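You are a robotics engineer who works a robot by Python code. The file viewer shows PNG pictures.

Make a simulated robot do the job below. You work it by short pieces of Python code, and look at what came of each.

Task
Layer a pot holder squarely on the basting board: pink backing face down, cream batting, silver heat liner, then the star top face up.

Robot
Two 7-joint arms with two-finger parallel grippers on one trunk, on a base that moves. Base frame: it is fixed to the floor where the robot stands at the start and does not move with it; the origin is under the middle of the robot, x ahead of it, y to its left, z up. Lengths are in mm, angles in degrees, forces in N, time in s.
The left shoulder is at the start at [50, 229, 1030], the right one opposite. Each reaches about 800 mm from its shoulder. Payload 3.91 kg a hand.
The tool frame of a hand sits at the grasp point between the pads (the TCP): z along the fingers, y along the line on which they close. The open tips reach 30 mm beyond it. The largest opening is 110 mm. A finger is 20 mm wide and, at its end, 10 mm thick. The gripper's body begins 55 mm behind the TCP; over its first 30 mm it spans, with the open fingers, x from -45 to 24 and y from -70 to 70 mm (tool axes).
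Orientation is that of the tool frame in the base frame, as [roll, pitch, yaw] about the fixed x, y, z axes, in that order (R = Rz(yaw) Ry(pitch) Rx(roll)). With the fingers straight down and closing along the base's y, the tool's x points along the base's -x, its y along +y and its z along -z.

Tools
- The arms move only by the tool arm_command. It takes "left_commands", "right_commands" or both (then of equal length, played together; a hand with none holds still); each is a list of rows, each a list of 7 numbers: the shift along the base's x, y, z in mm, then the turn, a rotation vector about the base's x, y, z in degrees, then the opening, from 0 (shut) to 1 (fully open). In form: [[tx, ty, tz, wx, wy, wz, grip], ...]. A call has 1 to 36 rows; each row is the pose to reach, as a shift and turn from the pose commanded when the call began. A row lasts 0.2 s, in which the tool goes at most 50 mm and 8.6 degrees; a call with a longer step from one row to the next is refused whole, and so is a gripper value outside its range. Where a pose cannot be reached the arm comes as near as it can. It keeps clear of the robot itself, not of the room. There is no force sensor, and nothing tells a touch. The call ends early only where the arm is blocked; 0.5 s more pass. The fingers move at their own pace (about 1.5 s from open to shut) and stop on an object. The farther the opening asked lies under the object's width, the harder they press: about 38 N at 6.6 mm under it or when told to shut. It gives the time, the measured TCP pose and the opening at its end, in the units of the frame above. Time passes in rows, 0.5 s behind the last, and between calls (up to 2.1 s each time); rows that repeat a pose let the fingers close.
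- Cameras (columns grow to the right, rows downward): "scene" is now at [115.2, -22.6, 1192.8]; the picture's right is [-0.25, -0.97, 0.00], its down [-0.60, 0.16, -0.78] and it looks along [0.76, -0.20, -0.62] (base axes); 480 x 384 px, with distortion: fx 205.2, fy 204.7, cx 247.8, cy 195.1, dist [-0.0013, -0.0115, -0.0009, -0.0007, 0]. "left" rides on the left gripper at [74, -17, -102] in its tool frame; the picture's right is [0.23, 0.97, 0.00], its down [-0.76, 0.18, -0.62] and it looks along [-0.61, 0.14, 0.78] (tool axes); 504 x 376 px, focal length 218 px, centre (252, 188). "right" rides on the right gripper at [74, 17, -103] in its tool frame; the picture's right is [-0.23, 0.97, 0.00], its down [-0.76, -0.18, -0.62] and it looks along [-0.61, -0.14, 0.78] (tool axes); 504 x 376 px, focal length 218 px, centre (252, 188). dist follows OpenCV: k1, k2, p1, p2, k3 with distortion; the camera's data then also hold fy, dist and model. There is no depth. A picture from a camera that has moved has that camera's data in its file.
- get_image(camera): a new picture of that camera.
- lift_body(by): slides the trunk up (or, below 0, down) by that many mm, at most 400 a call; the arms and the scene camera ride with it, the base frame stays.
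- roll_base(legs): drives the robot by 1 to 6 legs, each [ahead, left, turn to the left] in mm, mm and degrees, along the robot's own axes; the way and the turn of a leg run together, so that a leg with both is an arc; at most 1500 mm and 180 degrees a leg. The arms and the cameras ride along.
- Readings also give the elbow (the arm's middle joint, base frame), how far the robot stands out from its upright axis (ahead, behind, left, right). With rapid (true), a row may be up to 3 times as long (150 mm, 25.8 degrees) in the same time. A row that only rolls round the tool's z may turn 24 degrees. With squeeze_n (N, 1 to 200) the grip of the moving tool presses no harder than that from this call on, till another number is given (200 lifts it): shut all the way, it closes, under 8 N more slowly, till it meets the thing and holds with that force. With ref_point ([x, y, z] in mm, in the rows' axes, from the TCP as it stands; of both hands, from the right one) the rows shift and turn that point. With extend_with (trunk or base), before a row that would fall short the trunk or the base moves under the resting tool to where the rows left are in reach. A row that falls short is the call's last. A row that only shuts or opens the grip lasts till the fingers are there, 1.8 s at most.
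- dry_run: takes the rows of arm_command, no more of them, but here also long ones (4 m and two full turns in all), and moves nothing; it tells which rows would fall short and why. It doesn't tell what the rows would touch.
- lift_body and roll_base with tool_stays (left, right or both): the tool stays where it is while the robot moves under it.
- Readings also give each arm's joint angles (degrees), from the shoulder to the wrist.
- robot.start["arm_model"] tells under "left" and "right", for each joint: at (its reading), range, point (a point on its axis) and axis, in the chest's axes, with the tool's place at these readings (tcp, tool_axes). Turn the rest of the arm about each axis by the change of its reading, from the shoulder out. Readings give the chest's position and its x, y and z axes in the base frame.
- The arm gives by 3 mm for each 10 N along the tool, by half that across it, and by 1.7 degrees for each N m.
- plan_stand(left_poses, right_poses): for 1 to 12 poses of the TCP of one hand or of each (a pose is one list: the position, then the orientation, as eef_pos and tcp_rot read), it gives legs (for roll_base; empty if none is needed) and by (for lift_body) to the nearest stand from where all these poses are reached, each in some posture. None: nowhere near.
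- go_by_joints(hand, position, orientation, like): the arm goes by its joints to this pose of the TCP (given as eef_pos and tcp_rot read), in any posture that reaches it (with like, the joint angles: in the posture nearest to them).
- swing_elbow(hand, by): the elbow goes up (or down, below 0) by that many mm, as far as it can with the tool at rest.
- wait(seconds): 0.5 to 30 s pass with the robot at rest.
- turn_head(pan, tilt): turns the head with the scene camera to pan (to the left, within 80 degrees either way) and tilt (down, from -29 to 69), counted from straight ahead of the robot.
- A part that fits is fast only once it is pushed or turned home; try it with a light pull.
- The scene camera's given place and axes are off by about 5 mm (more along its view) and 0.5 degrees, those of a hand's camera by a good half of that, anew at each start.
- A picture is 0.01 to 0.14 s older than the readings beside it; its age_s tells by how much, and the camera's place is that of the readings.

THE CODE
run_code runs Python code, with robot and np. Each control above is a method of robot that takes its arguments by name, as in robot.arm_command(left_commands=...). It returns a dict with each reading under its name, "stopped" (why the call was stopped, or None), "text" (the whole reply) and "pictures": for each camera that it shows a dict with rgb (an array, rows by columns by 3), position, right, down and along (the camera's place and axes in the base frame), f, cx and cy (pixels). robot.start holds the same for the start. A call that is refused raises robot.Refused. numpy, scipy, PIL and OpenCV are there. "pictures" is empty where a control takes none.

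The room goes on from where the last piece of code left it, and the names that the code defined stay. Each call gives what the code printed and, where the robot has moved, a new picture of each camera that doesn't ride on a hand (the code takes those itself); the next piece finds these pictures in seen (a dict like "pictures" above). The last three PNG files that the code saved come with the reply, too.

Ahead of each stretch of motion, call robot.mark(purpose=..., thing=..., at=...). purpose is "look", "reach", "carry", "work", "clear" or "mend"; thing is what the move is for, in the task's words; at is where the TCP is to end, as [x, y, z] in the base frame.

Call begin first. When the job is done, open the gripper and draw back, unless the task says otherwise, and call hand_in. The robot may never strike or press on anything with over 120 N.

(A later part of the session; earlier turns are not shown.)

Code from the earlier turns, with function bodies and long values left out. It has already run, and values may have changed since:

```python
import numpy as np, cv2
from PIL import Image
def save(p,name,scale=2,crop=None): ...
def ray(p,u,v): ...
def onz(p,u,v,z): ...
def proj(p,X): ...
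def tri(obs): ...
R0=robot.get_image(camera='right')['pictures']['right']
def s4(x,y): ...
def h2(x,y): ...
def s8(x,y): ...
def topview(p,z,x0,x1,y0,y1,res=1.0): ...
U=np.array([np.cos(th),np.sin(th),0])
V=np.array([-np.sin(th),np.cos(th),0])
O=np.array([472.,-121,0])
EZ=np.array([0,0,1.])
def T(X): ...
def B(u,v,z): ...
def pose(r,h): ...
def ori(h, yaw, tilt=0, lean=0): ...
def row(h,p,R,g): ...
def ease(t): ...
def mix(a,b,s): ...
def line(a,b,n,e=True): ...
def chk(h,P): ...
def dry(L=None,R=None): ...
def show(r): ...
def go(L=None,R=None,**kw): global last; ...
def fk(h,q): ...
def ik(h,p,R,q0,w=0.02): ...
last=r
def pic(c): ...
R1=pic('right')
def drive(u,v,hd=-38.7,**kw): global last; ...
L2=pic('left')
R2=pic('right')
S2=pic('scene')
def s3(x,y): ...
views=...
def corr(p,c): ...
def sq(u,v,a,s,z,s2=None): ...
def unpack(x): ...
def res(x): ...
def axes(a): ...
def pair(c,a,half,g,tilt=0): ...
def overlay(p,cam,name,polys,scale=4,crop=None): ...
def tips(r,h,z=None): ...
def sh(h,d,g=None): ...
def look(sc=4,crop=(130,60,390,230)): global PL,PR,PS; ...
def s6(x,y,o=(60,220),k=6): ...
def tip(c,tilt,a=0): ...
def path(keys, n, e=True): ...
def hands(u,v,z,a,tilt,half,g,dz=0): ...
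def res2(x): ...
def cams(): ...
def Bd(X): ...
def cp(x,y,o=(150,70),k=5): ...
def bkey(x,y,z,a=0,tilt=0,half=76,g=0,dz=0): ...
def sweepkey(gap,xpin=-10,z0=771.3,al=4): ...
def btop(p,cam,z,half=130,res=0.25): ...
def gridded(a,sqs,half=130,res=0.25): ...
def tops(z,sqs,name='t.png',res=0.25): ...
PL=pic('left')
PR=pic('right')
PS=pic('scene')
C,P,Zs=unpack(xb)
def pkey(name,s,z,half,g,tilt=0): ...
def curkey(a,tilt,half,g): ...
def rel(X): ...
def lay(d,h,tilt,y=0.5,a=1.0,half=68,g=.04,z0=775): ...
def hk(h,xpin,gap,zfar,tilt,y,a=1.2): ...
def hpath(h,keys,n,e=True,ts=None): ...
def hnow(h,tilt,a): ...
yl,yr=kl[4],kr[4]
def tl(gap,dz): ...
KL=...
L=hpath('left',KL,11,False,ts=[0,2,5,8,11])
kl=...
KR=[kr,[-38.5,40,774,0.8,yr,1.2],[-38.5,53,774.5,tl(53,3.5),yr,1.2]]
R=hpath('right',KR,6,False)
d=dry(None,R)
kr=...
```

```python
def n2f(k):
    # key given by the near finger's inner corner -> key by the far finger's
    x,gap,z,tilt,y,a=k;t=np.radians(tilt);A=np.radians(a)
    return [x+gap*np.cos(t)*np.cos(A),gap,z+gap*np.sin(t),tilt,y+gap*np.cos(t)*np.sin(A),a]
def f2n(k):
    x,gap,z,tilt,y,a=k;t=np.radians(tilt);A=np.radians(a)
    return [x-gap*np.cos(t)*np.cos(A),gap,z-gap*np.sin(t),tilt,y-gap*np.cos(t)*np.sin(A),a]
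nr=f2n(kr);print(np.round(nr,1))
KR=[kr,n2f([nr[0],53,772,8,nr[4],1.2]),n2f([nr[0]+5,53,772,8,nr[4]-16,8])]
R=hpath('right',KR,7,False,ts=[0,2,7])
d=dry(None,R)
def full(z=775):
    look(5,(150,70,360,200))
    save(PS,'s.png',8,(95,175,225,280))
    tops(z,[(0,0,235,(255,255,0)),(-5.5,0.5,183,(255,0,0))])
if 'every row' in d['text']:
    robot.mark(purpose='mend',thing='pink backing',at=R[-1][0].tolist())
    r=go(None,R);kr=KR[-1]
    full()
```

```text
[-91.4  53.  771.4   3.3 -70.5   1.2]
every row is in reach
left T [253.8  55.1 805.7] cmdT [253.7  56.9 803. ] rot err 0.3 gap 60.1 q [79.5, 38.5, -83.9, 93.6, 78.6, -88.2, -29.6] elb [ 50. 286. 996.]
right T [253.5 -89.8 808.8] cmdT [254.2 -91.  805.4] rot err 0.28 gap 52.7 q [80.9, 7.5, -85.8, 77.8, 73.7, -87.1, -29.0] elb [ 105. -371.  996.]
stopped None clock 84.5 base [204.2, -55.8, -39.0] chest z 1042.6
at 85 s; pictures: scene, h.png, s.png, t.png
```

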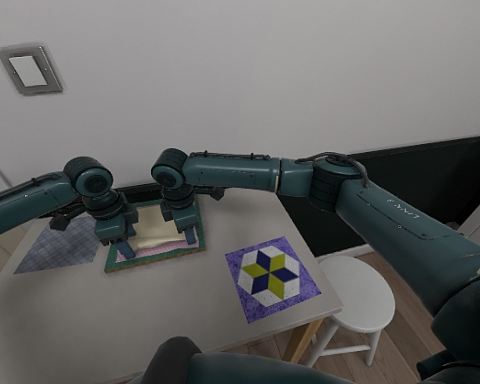

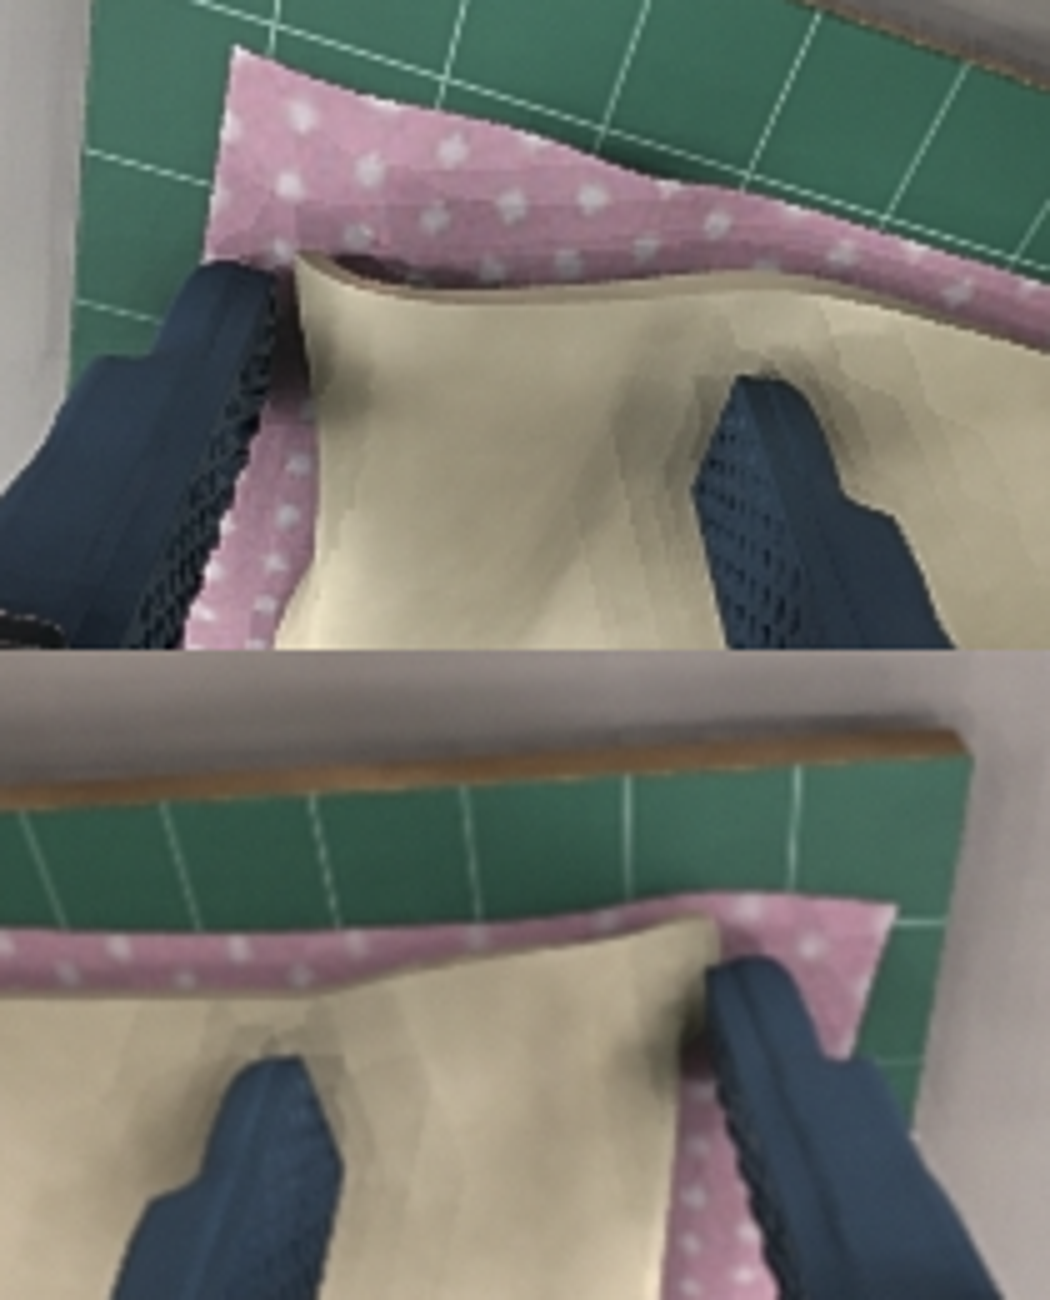

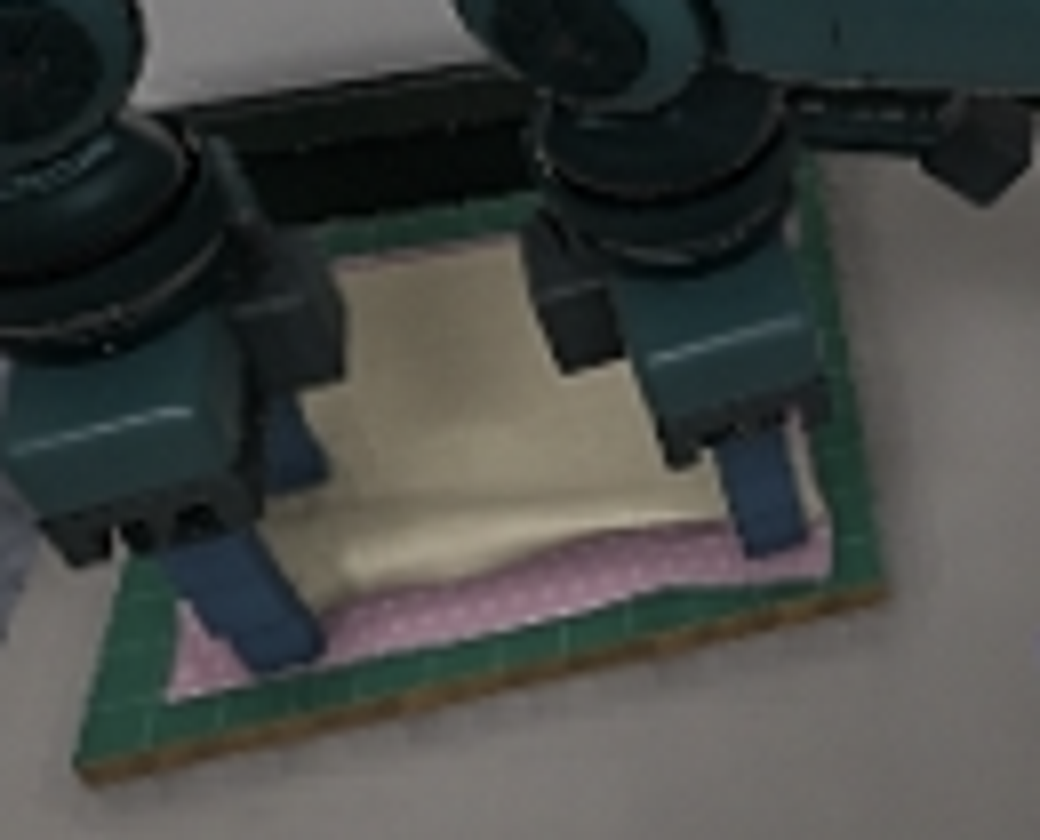

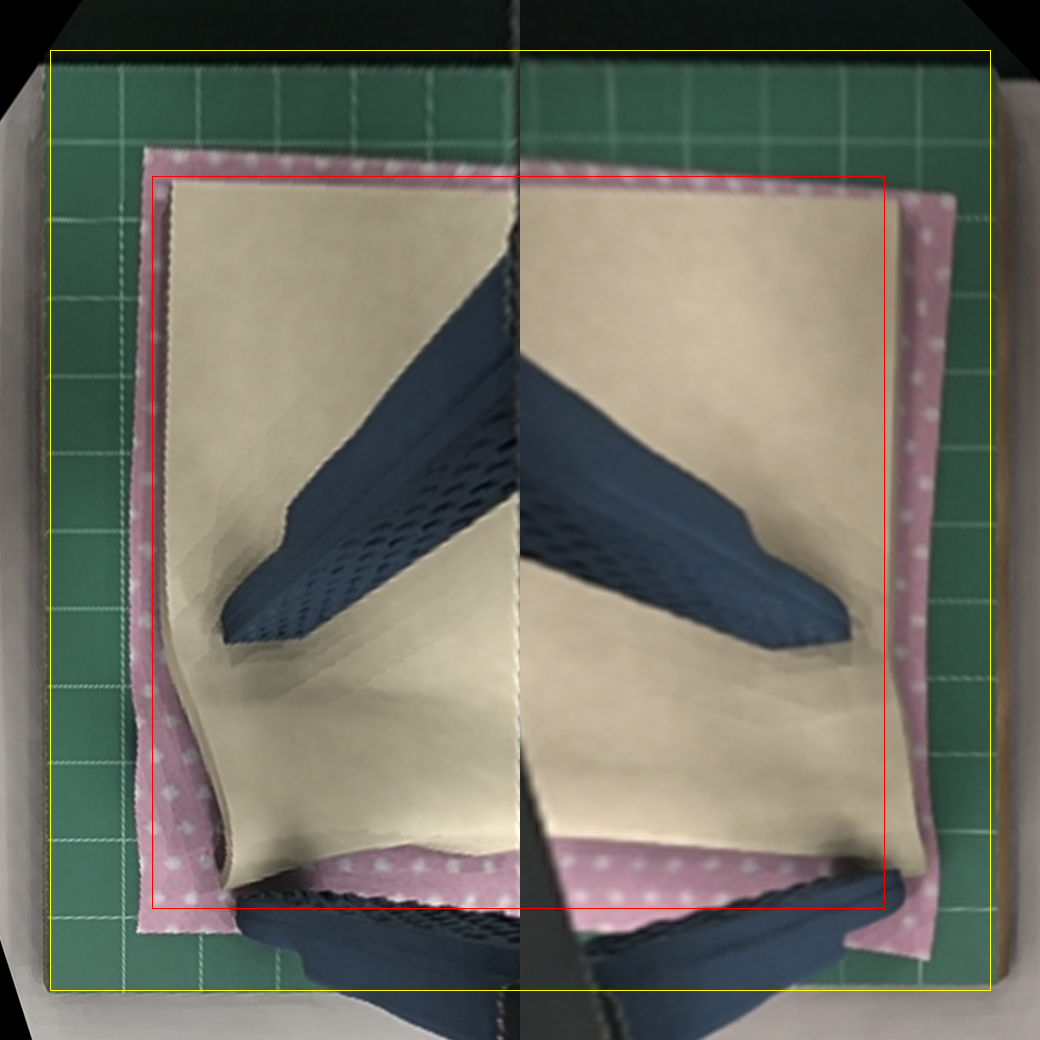

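```python
KL=[kl,[kl[0],60,790,4,kl[4],4],[-22,58,803,0,56,0]]
KR=[kr,[kr[0],53,792,6,kr[4],7],[-22,58,803,0,-60,0]]
L=hpath('left',KL,6);R=hpath('right',KR,6)
d=dry(L,R)
if 'every row' in d['text']:
    robot.mark(purpose='mend',thing='cream batting',at=L[-1][0].tolist())
    r=go(L,R);kl=KL[-1];kr=KR[-1]
    full()
```

```text
every row is in reach
left T [265.4  46.2 834.1] cmdT [265.1  48.7 833. ] rot err 0.16 gap 58.0 q [82.4, 34.8, -82.2, 87.3, 83.6, -93.3, -36.8] elb [  65.  272. 1008.]
right T [267.5 -66.8 833.5] cmdT [267.3 -67.3 833. ] rot err 0.16 gap 57.9 q [83.2, -1.4, -82.3, 61.1, 80.3, -93.7, -29.6] elb [ 107. -320. 1012.]
stopped None clock 86.2 base [204.2, -55.8, -39.0] chest z 1042.6
at 86 s; pictures: scene, h.png, s.png, t.png
```

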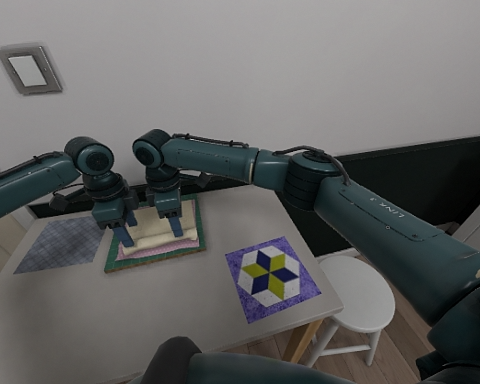

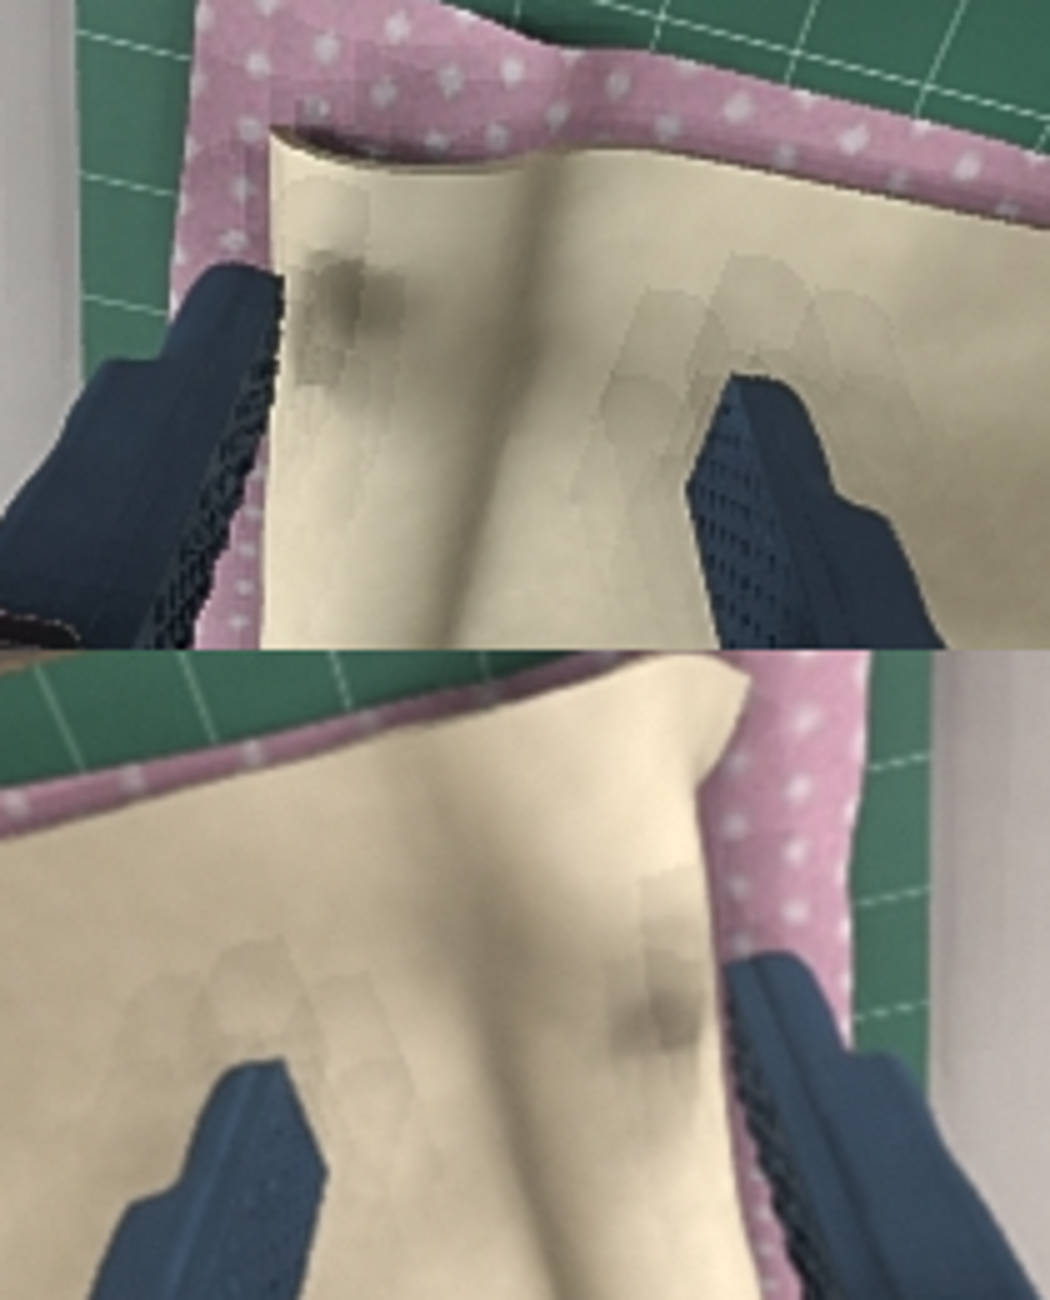

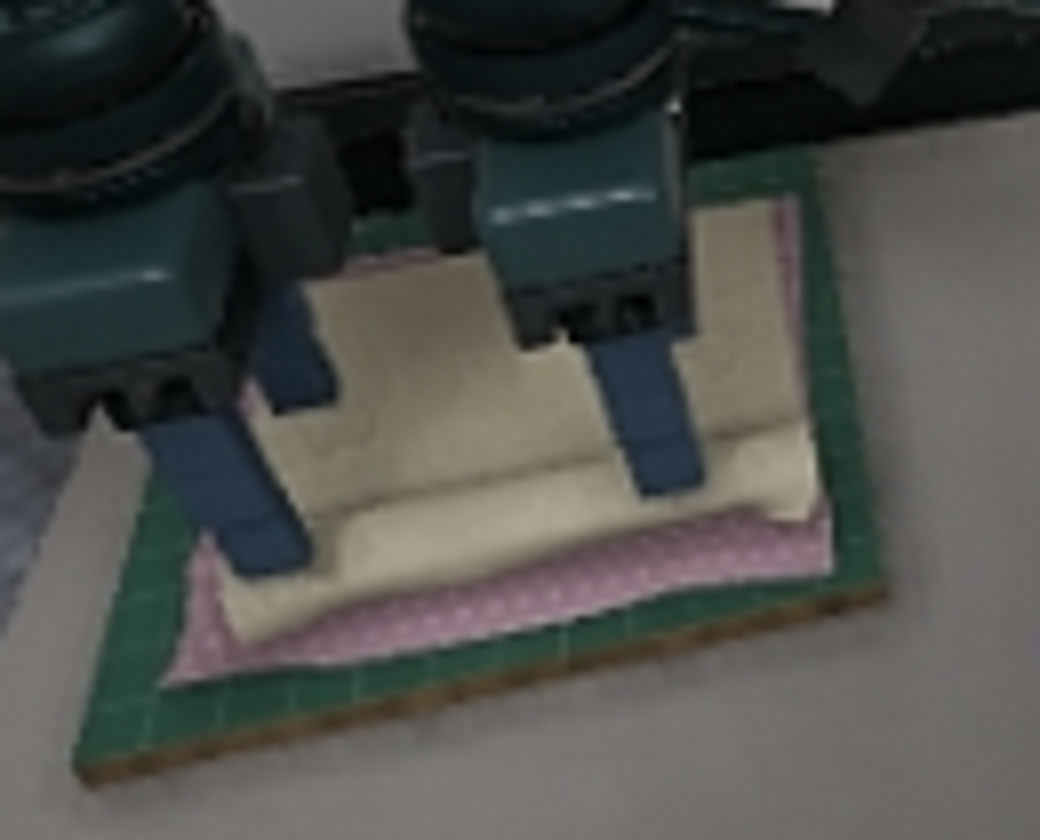

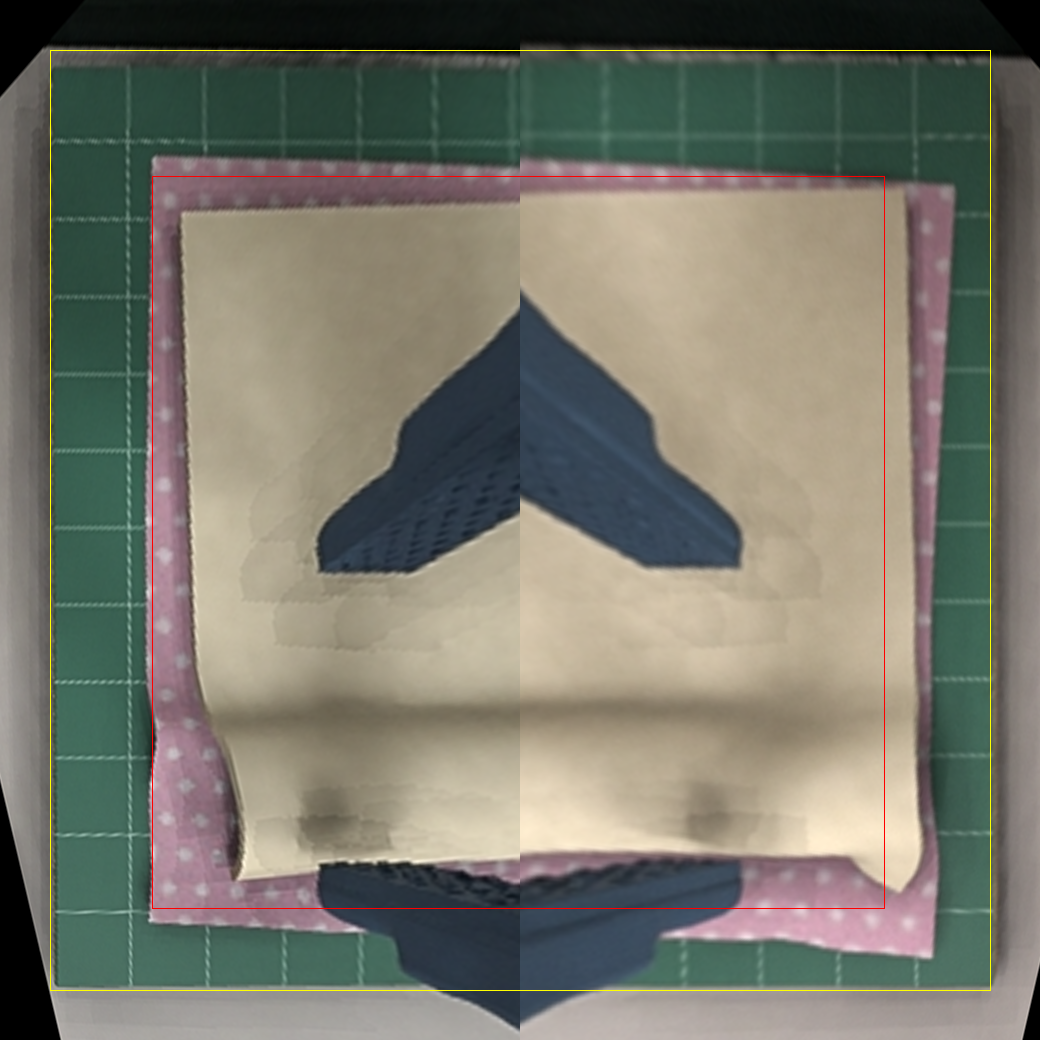

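```python
imgs=[pic('scene') for i in range(6)]
PS=dict(imgs[0]);PS['rgb']=np.mean([np.asarray(i['rgb'],float) for i in imgs],0)
a=gridded(btop(PS,'scene',775),[(0,0,235,(255,255,0))])
for x in (-60,-70,-80,-90,-100): cv2.line(a,(0,int((130-x)*4)),(1040,int((130-x)*4)),(0,255,255),1);cv2.putText(a,str(x),(0,int((130-x)*4)),0,0.5,(0,255,255))
Image.fromarray(a[600:]).save('s.png')
a=np.concatenate([btop(PL,'left',775)[640:],btop(PR,'right',775)[640:]],0)
for o_ in(0,400):
  for x in (-60,-70,-80,-90,-100): y=int((130-x)*4)-640+o_;cv2.line(a,(0,y),(1040,y),(0,255,255),1);cv2.putText(a,str(x),(0,y),0,0.5,(0,255,255))
Image.fromarray(a).save('t.png')
print(Bd(PL['position']),Bd(PR['position']),Bd(PS['position']))
```

```text
[-68.97653071 127.22902529 935.2       ] [ -69.67035577 -134.28282646  935.6       ] [-454.00303802 -126.7469552  1204.7       ]
at 86 s; pictures: s.png, t.png
```

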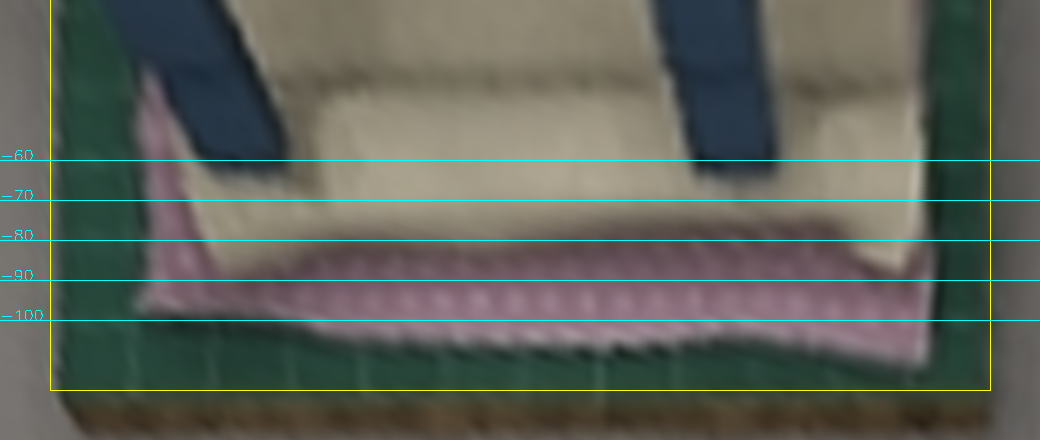

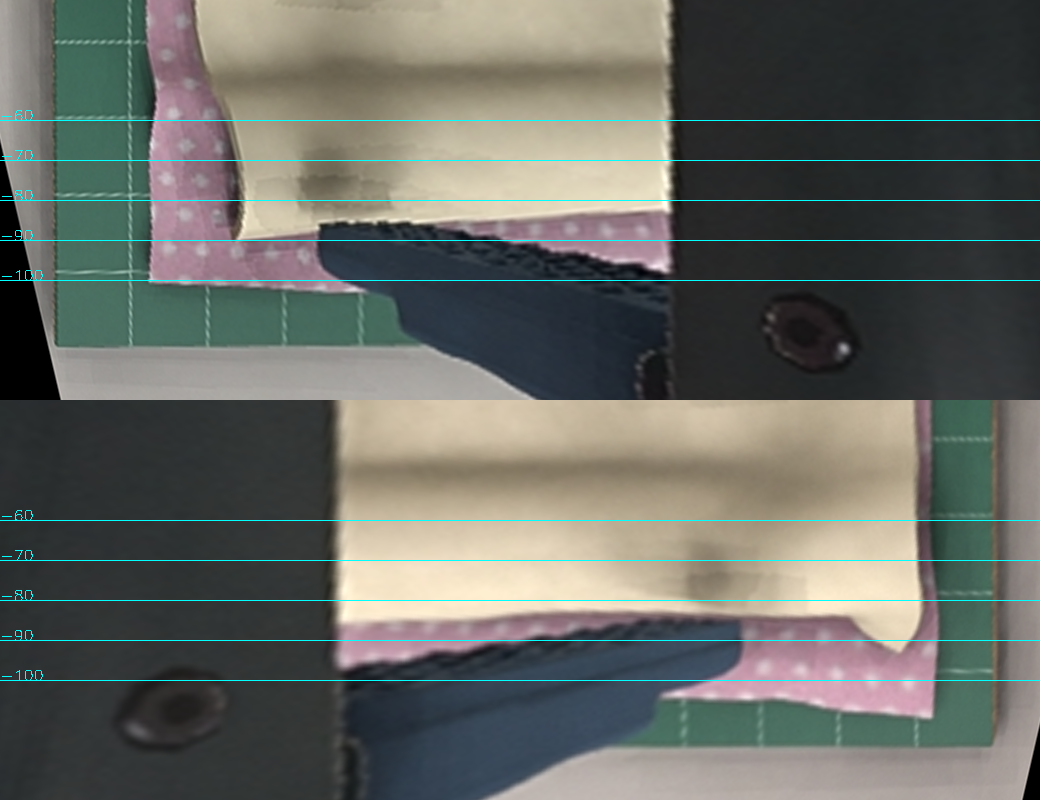

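```python
k0=bkey(-51,-2,803,0,0,58,58/110)
ks=[k0,bkey(-66,-11,798,1,0,61,0.45),bkey(-68,-12,781.5,1,0,62,0.42)]
L,R=path(ks,5)
k=bkey(-73,-12,781.5,1,0,62,0.04)
L2_,R2_=path([ks[-1],k],5,False);L+=L2_;R+=R2_
print(chk('left',L),chk('right',R));d=dry(L,R)
if 'every row' in d['text']:
    robot.mark(purpose='mend',thing='cream batting',at=L[-1][0].tolist())
    r=go(L,R);cur=k
    full()
```

```text
(np.float64(9.501648666145542), np.float64(0.5594929923407828)) (np.float64(10.025593423537442), np.float64(0.5594929923407828))
every row is in reach
left T [243.3  39.7 811.9] cmdT [242.2  42.2 811.5] rot err 0.14 gap 4.3 q [80.6, 36.4, -84.1, 92.8, 82.4, -90.7, -31.8] elb [  59.  278. 1000.]
right T [246.6 -81.2 811.2] cmdT [246.7 -81.7 811.5] rot err 0.13 gap 5.7 q [80.2, 3.5, -83.2, 70.4, 78.7, -92.6, -26.0] elb [ 109. -346.  994.]
stopped None clock 90.0 base [204.2, -55.8, -39.0] chest z 1043.0
at 90 s; pictures: scene, h.png, s.png, t.png
```

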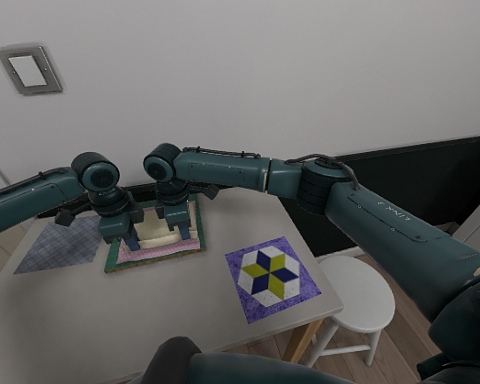

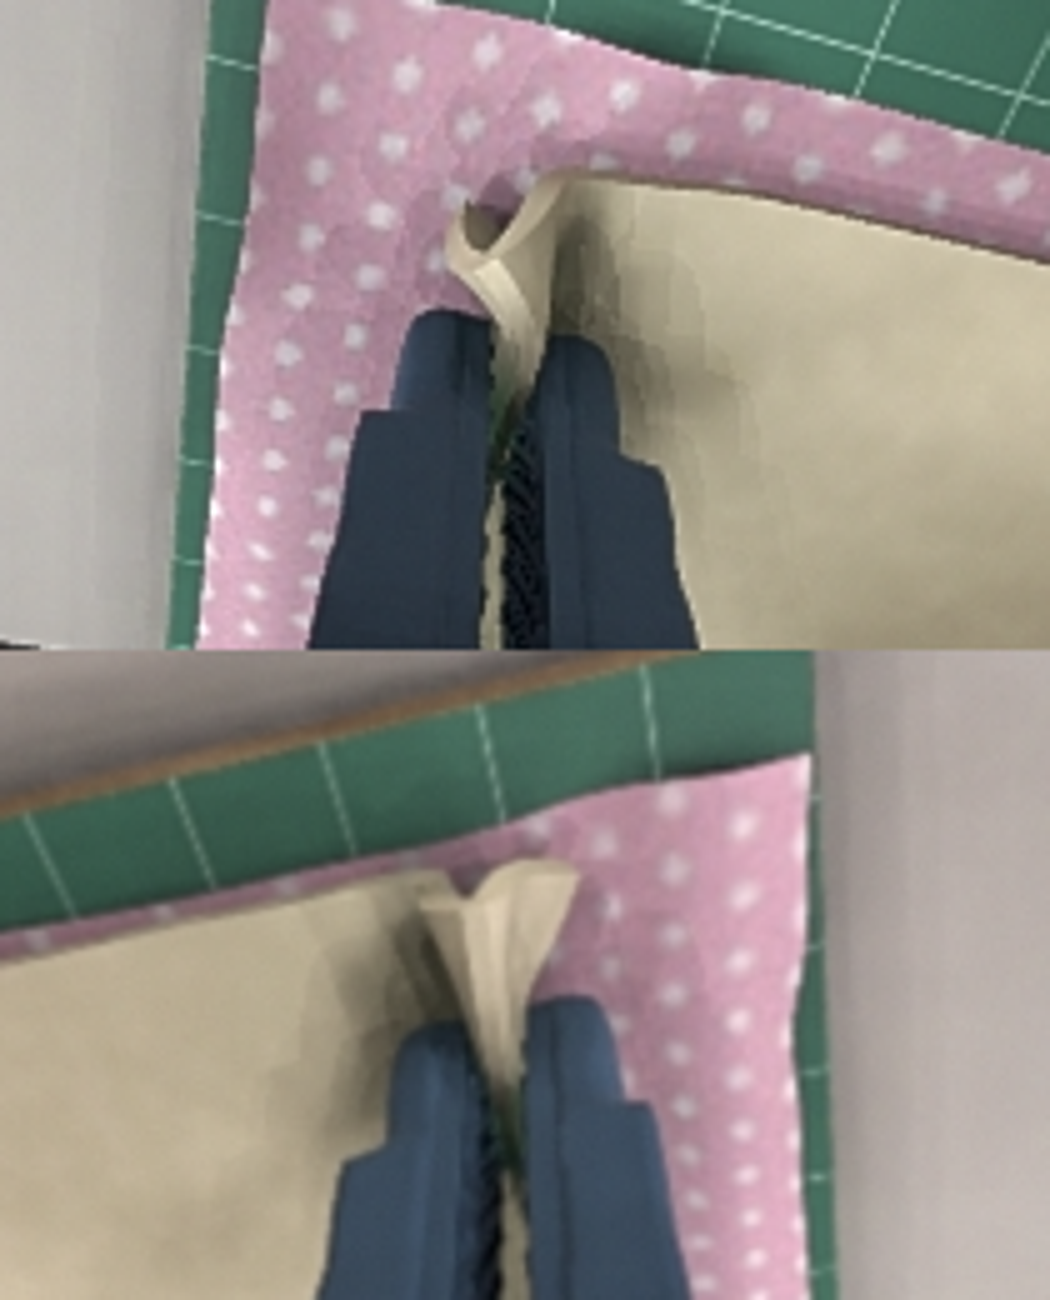

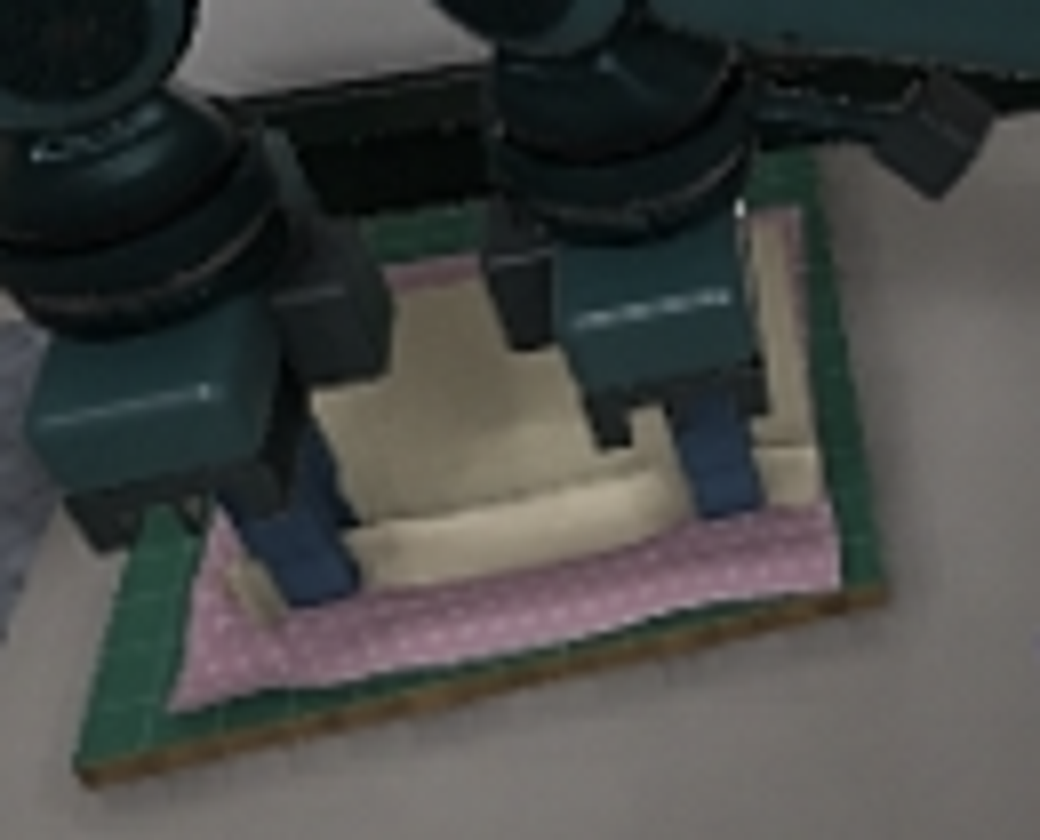

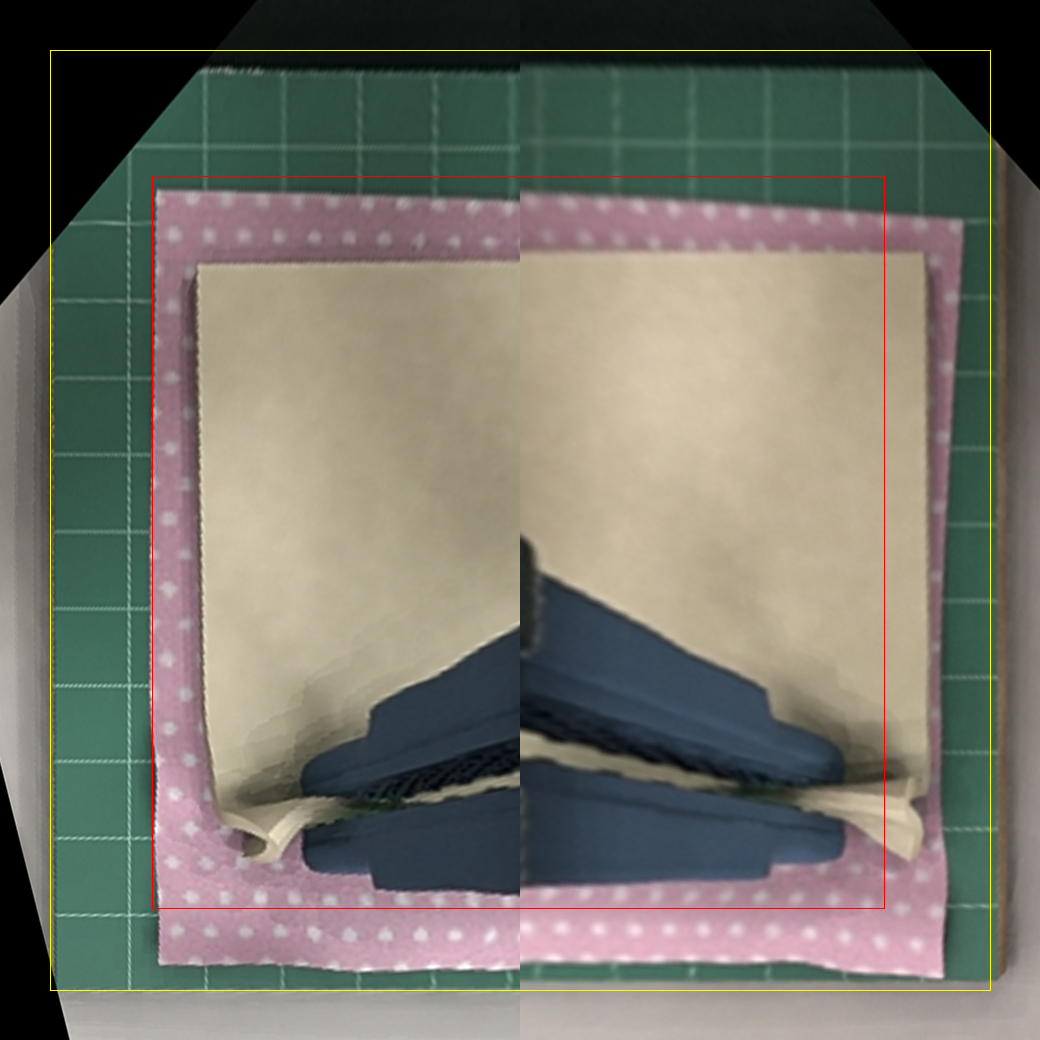

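```python
zt=760
for n,p,c,cs in [('R2',R2,'right',[h2(1003,50),h2(955,190),h2(880,385)]),('L2',L2,'left',[h2(2,45),h2(60,200),h2(128,365)]),('R1',R1,'right',[h2(383,10),h2(340,180),h2(305,330)]),('R0',R0,'right',[h2(690,3),h2(1005,228)]),
  ('S2',S2,'scene',[s3(700,1028),s3(1000,925),s3(1260,838)])]:
    q=corr(p,C[c]);print(n,[T(onz(q,*x,zt))[:2].round(1).tolist() for x in cs])
def ttop(p,cam,z,u0,u1,v0,v1,res=0.5):
    q=corr(p,C[cam]);us=np.arange(u1,u0,-res);vs=np.arange(v1,v0,-res);A,Bv=np.meshgrid(us,vs,indexing='ij')
    W=O+z*EZ+A.reshape(-1,1)*U+Bv.reshape(-1,1)*V
    uv=proj(q,W).astype(np.float32).reshape(A.shape+(2,))
    a=cv2.remap(np.asarray(p['rgb']).astype(np.uint8),uv[...,0],uv[...,1],cv2.INTER_CUBIC)
    return a
def ulines(a,u1,us,res=0.5):
    for x in us:
        y=int(round((u1-x)/res));cv2.line(a,(0,y),(a.shape[1],y),(0,255,255),1);cv2.putText(a,str(x),(0,y-2),0,0.45,(0,255,255))
    return a
a=np.concatenate([ulines(ttop(p,c,zt,-40,40,-400,400),40,(0,-20)) for p,c in((R2,'right'),(R1,'right'),(R0,'right'),(L2,'left'),(views['R6'][1],'right'),(S2,'scene'))],0)
Image.fromarray(a).save('t.png')
xe=65
def lay(d,h,tilt,y=-11.5,a=1.0,half=62,g=.04,z0=775): return bkey(xe-d,y,z0+h,a,tilt,half,g)
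ks1=[cur,lay(129,25,5),lay(112,48,12),lay(88,72,21),lay(58,98,31),lay(28,123,39),lay(14,143,42),lay(20,165,42)]
L,R=path(ks1,14);print(chk('left',L),chk('right',R));d=dry(L,R)
ks2=[ks1[-1],[250,-14,940,1,30,62,.04,0],[150,-12,925,0,18,62,.04,0],[118,-12,898,0,14,62,.04,0],[70,-12,858,0,8,62,.04,0],[25,-12,810,0,2,62,.04,0],[-14,-12,768,0,-5,62,.04,0]]
L2_,R2_=path(ks2,20);d=dry(L+L2_,R+R2_)
```

```text
R2 [[-14.6, 133.2], [-18.0, 195.2], [-20.0, 334.6]]
L2 [[-15.2, 325.1], [-16.2, 256.4], [-13.7, 142.2]]
R1 [[-17.6, 68.7], [-15.8, 144.8], [-15.1, 247.8]]
R0 [[-14.3, -337.9], [-15.6, -101.1]]
S2 [[-18.9, 81.5], [-14.3, -126.8], [-12.9, -354.3]]
(np.float64(19.06341096967709), np.float64(5.600717174732189)) (np.float64(19.06341096967709), np.float64(5.60071717473219))
every row is in reach
left hand would fall short: row 30, 31, 32, 33, 34 (row 30: joint 4 at its end (1 is at the shoulder); short by 9.0 mm and 1.0 degrees; the last pose is in reach with the trunk moved by 50.0 mm; with extend_with the robot looks for a place from which the rows are in reach)
at 90 s; pictures: scene, t.png
```

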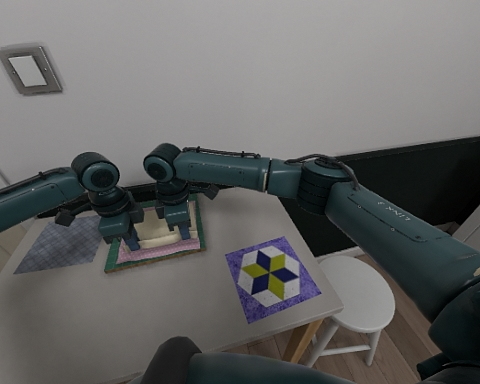

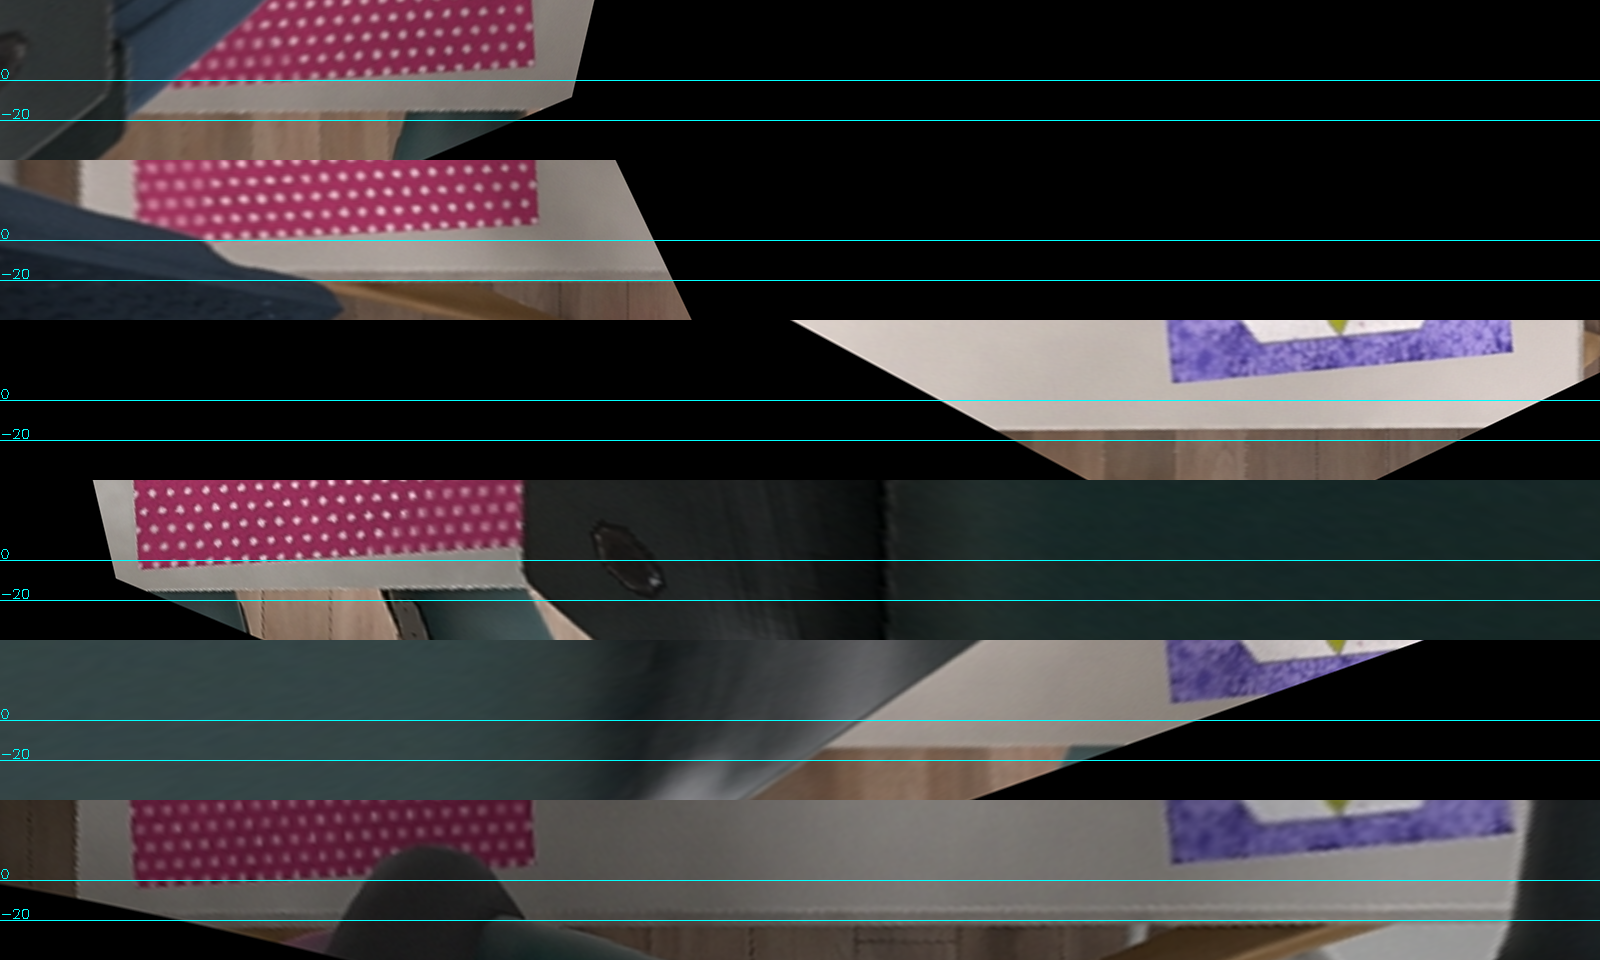

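```python
ru,rv,_=T([*last['robot x, y, heading'][:2],0])
def test(keys,standu,standv,n=24):
    K=[list(k) for k in keys]
    for k in K: k[0]+=ru-standu;k[1]+=rv-standv
    L,R=path([cur]+K,n,False)
    kw=dict(left_commands=[row('left',*x) for x in L],right_commands=[row('right',*x) for x in R])
    return robot.dry_run(**kw)['text']
for su in (-360,-400,-440):
    for t in (55,70,85):
        print(su,t,test([[150,-6,850,0,30,62,.3,0],[-18,-6,790,0,t,62,.3,0],[-18,-6,745,0,t,62,.3,0]],su,-6)[:260])
for su in (-360,-400,-440):
    for t in (55,70,85):
        print('lay',su,t,test([[250,-6,900,0,t,62,.3,0],[402,-6,945,0,t,62,.3,0]],su,-6)[:200])
```

```text
-360 55 left hand would fall short: row 21, 22, 23, 24 (row 21: the arm would meet the robot's body; short by 5.0 mm and 0.0 degrees; the last pose is in reach with the trunk moved by 50.0 mm; with extend_with the robot looks for a place from which the rows are in rea
-360 70 left hand would fall short: row 19, 20, 21, 22, 23, 24 (row 19: the arm would meet the robot's body; short by 12.0 mm and 2.0 degrees; no clear posture reaches the last pose from here; it does with the base -71.0 mm ahead and 71.0 to the left; it does with the
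-360 85 left hand would fall short: row 18, 19, 20, 21, 22, 23, 24 (row 18: the arm would meet the robot's body; short by 9.0 mm and 2.0 degrees; no clear posture reaches the last pose from here; it does with the base -71.0 mm ahead and 71.0 to the left; it does with 
-400 55 every row is in reach
-400 70 every row is in reach
-400 85 every row is in reach
-440 55 every row is in reach
-440 70 every row is in reach
-440 85 every row is in reach
lay -360 55 every row is in reach
lay -360 70 every row is in reach
lay -360 85 every row is in reach
lay -400 55 every row is in reach
lay -400 70 every row is in reach
lay -400 85 every row is in reach
lay -440 55 left hand would fall short: row 23, 24 (row 23: the arm is stretched; short by 5.0 mm and 0.0 degrees; no clear posture reaches the last pose from here; it does with the base 100.0 mm ahead and 0.0 to
lay -440 70 every row is in reach
lay -440 85 every row is in reach
at 90 s; pictures: scene
```

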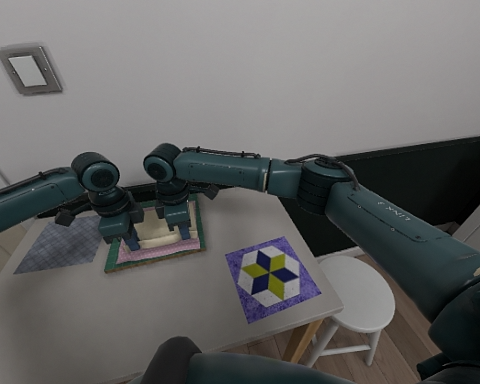

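```python
ks=ks1+[[270,-35,945,0.5,30,62,.04,0],[165,-55,928,0,18,62,.04,0],[122,-58,900,0,12,62,.04,0]]
L,R=path(ks,24);print(chk('left',L),chk('right',R));d=dry(L,R)
ks2=[ks[-1],[100,-58,880,0,9,62,.04,0],[62,-58,846,0,5,62,.04,0],[22,-58,806,0,0,62,.04,0],[-14,-58,772,0,-6,62,.04,0]]
L2_,R2_=path(ks2,11);d2=dry(L+L2_,R+R2_)
if 'every row' in d2['text']:
    robot.mark(purpose='mend',thing='cream batting',at=L[-1][0].tolist())
    r=go(L,R);cur=ks[-1]
    look(2,(0,0,504,280));save(PS,'s.png',4,(40,130,340,384))
```

```text
(np.float64(31.98984930652065), np.float64(5.986617329210475)) (np.float64(33.35363432226423), np.float64(5.986617329210475))
every row is in reach
every row is in reach
left T [116.3   3.6 929.5] cmdT [115.8   4.  929.3] rot err 0.28 gap 5.1 q [91.8, 40.2, -76.6, 127.9, 87.7, -100.2, -3.2] elb [  50.  295. 1056.]
right T [ 115.4 -119.9  928.5] cmdT [ 115.8 -120.   929.3] rot err 0.22 gap 5.6 q [96.2, 16.6, -82.4, 114.2, 87.5, -97.6, 6.9] elb [  98. -418. 1080.]
stopped None clock 95.7 base [204.2, -55.8, -39.0] chest z 1044.8
at 96 s; pictures: scene, h.png, s.png
```

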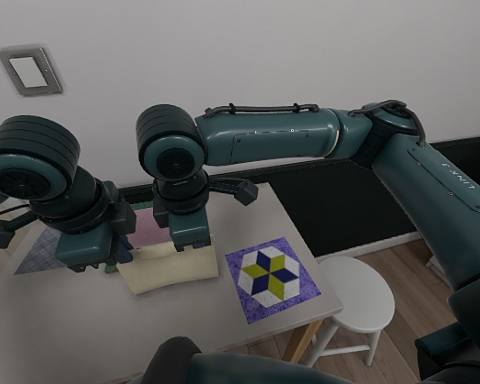

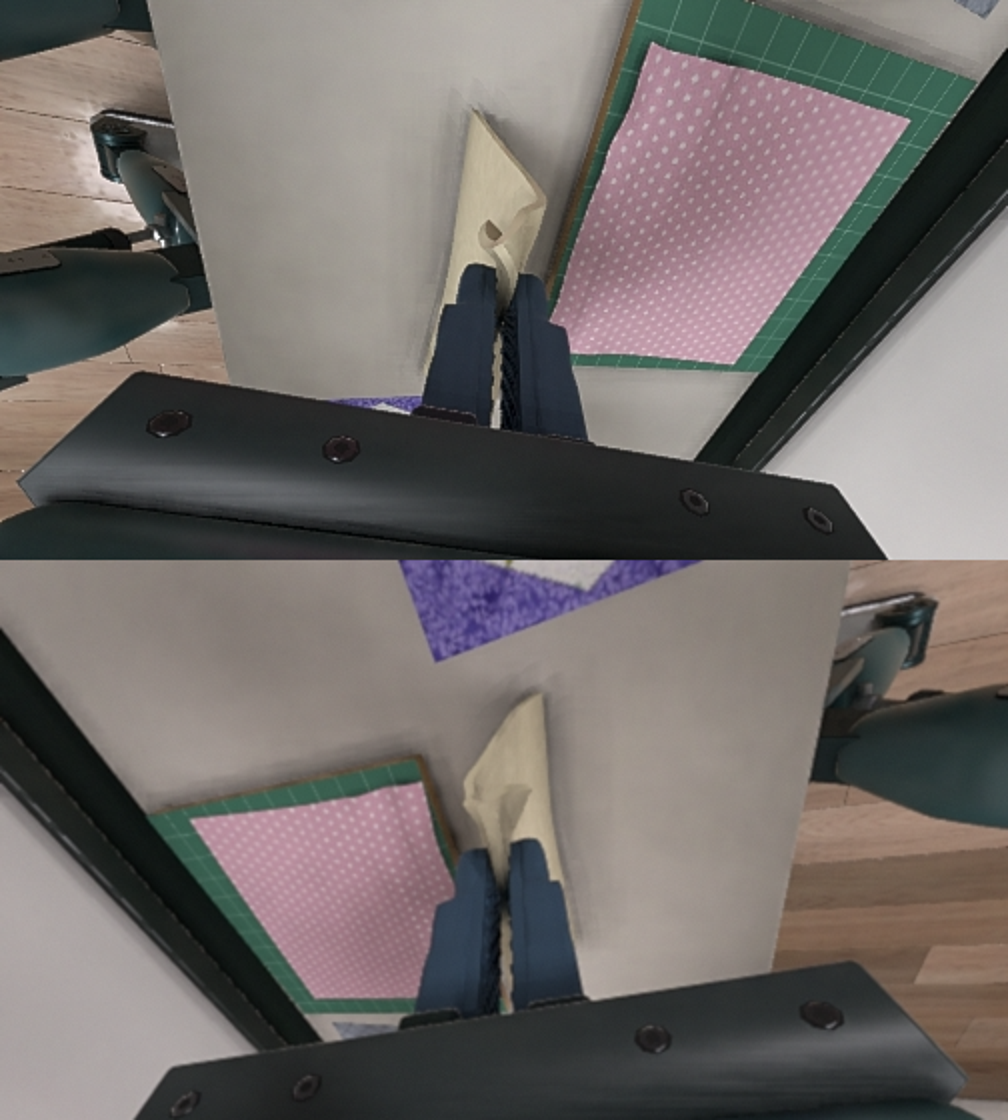

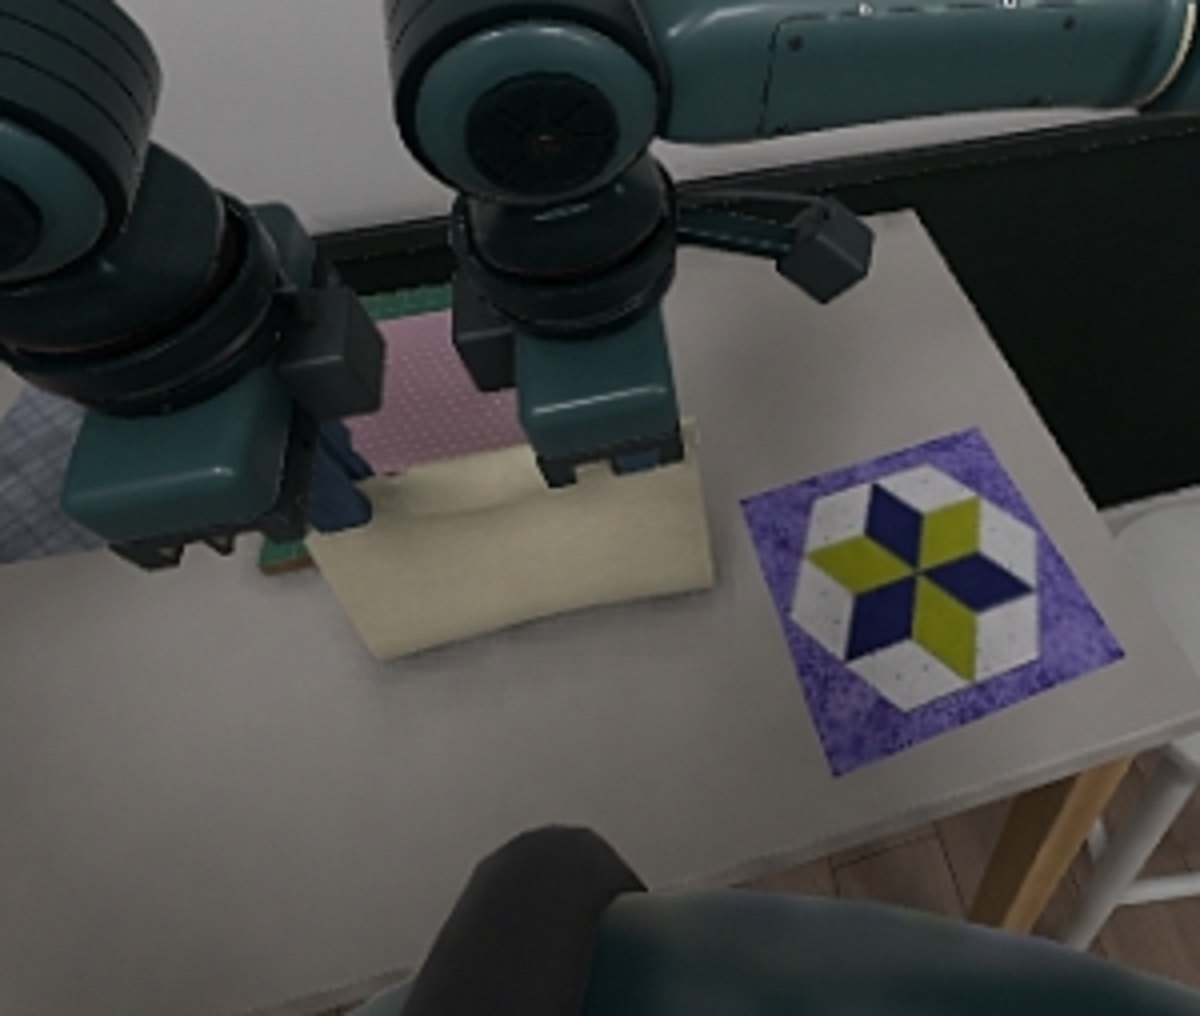

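```python
ks2[-1]=[-16,-58,772,0,-5,62,.04,0]
L,R=path(ks2,11)
k=[-34,-58,778,0,-3,62,.38,0]
L2_,R2_=path([ks2[-1],k],4,False);L+=L2_;R+=R2_
d=dry(L,R)
if 'every row' in d['text']:
    robot.mark(purpose='mend',thing='cream batting',at=L[-1][0].tolist())
    r=go(L,R);cur=k
    look(3,(90,30,430,230));save(PS,'s.png',4,(40,130,340,384))
```

```text
left hand would fall short: row 13, 14, 15 (row 13: joint 4 at its end (1 is at the shoulder); short by 4.0 mm and 0.0 degrees; the last pose is in reach with the trunk moved by 50.0 mm; with extend_with the robot looks for a place from which the rows are in reach)
at 98 s; pictures: scene
```

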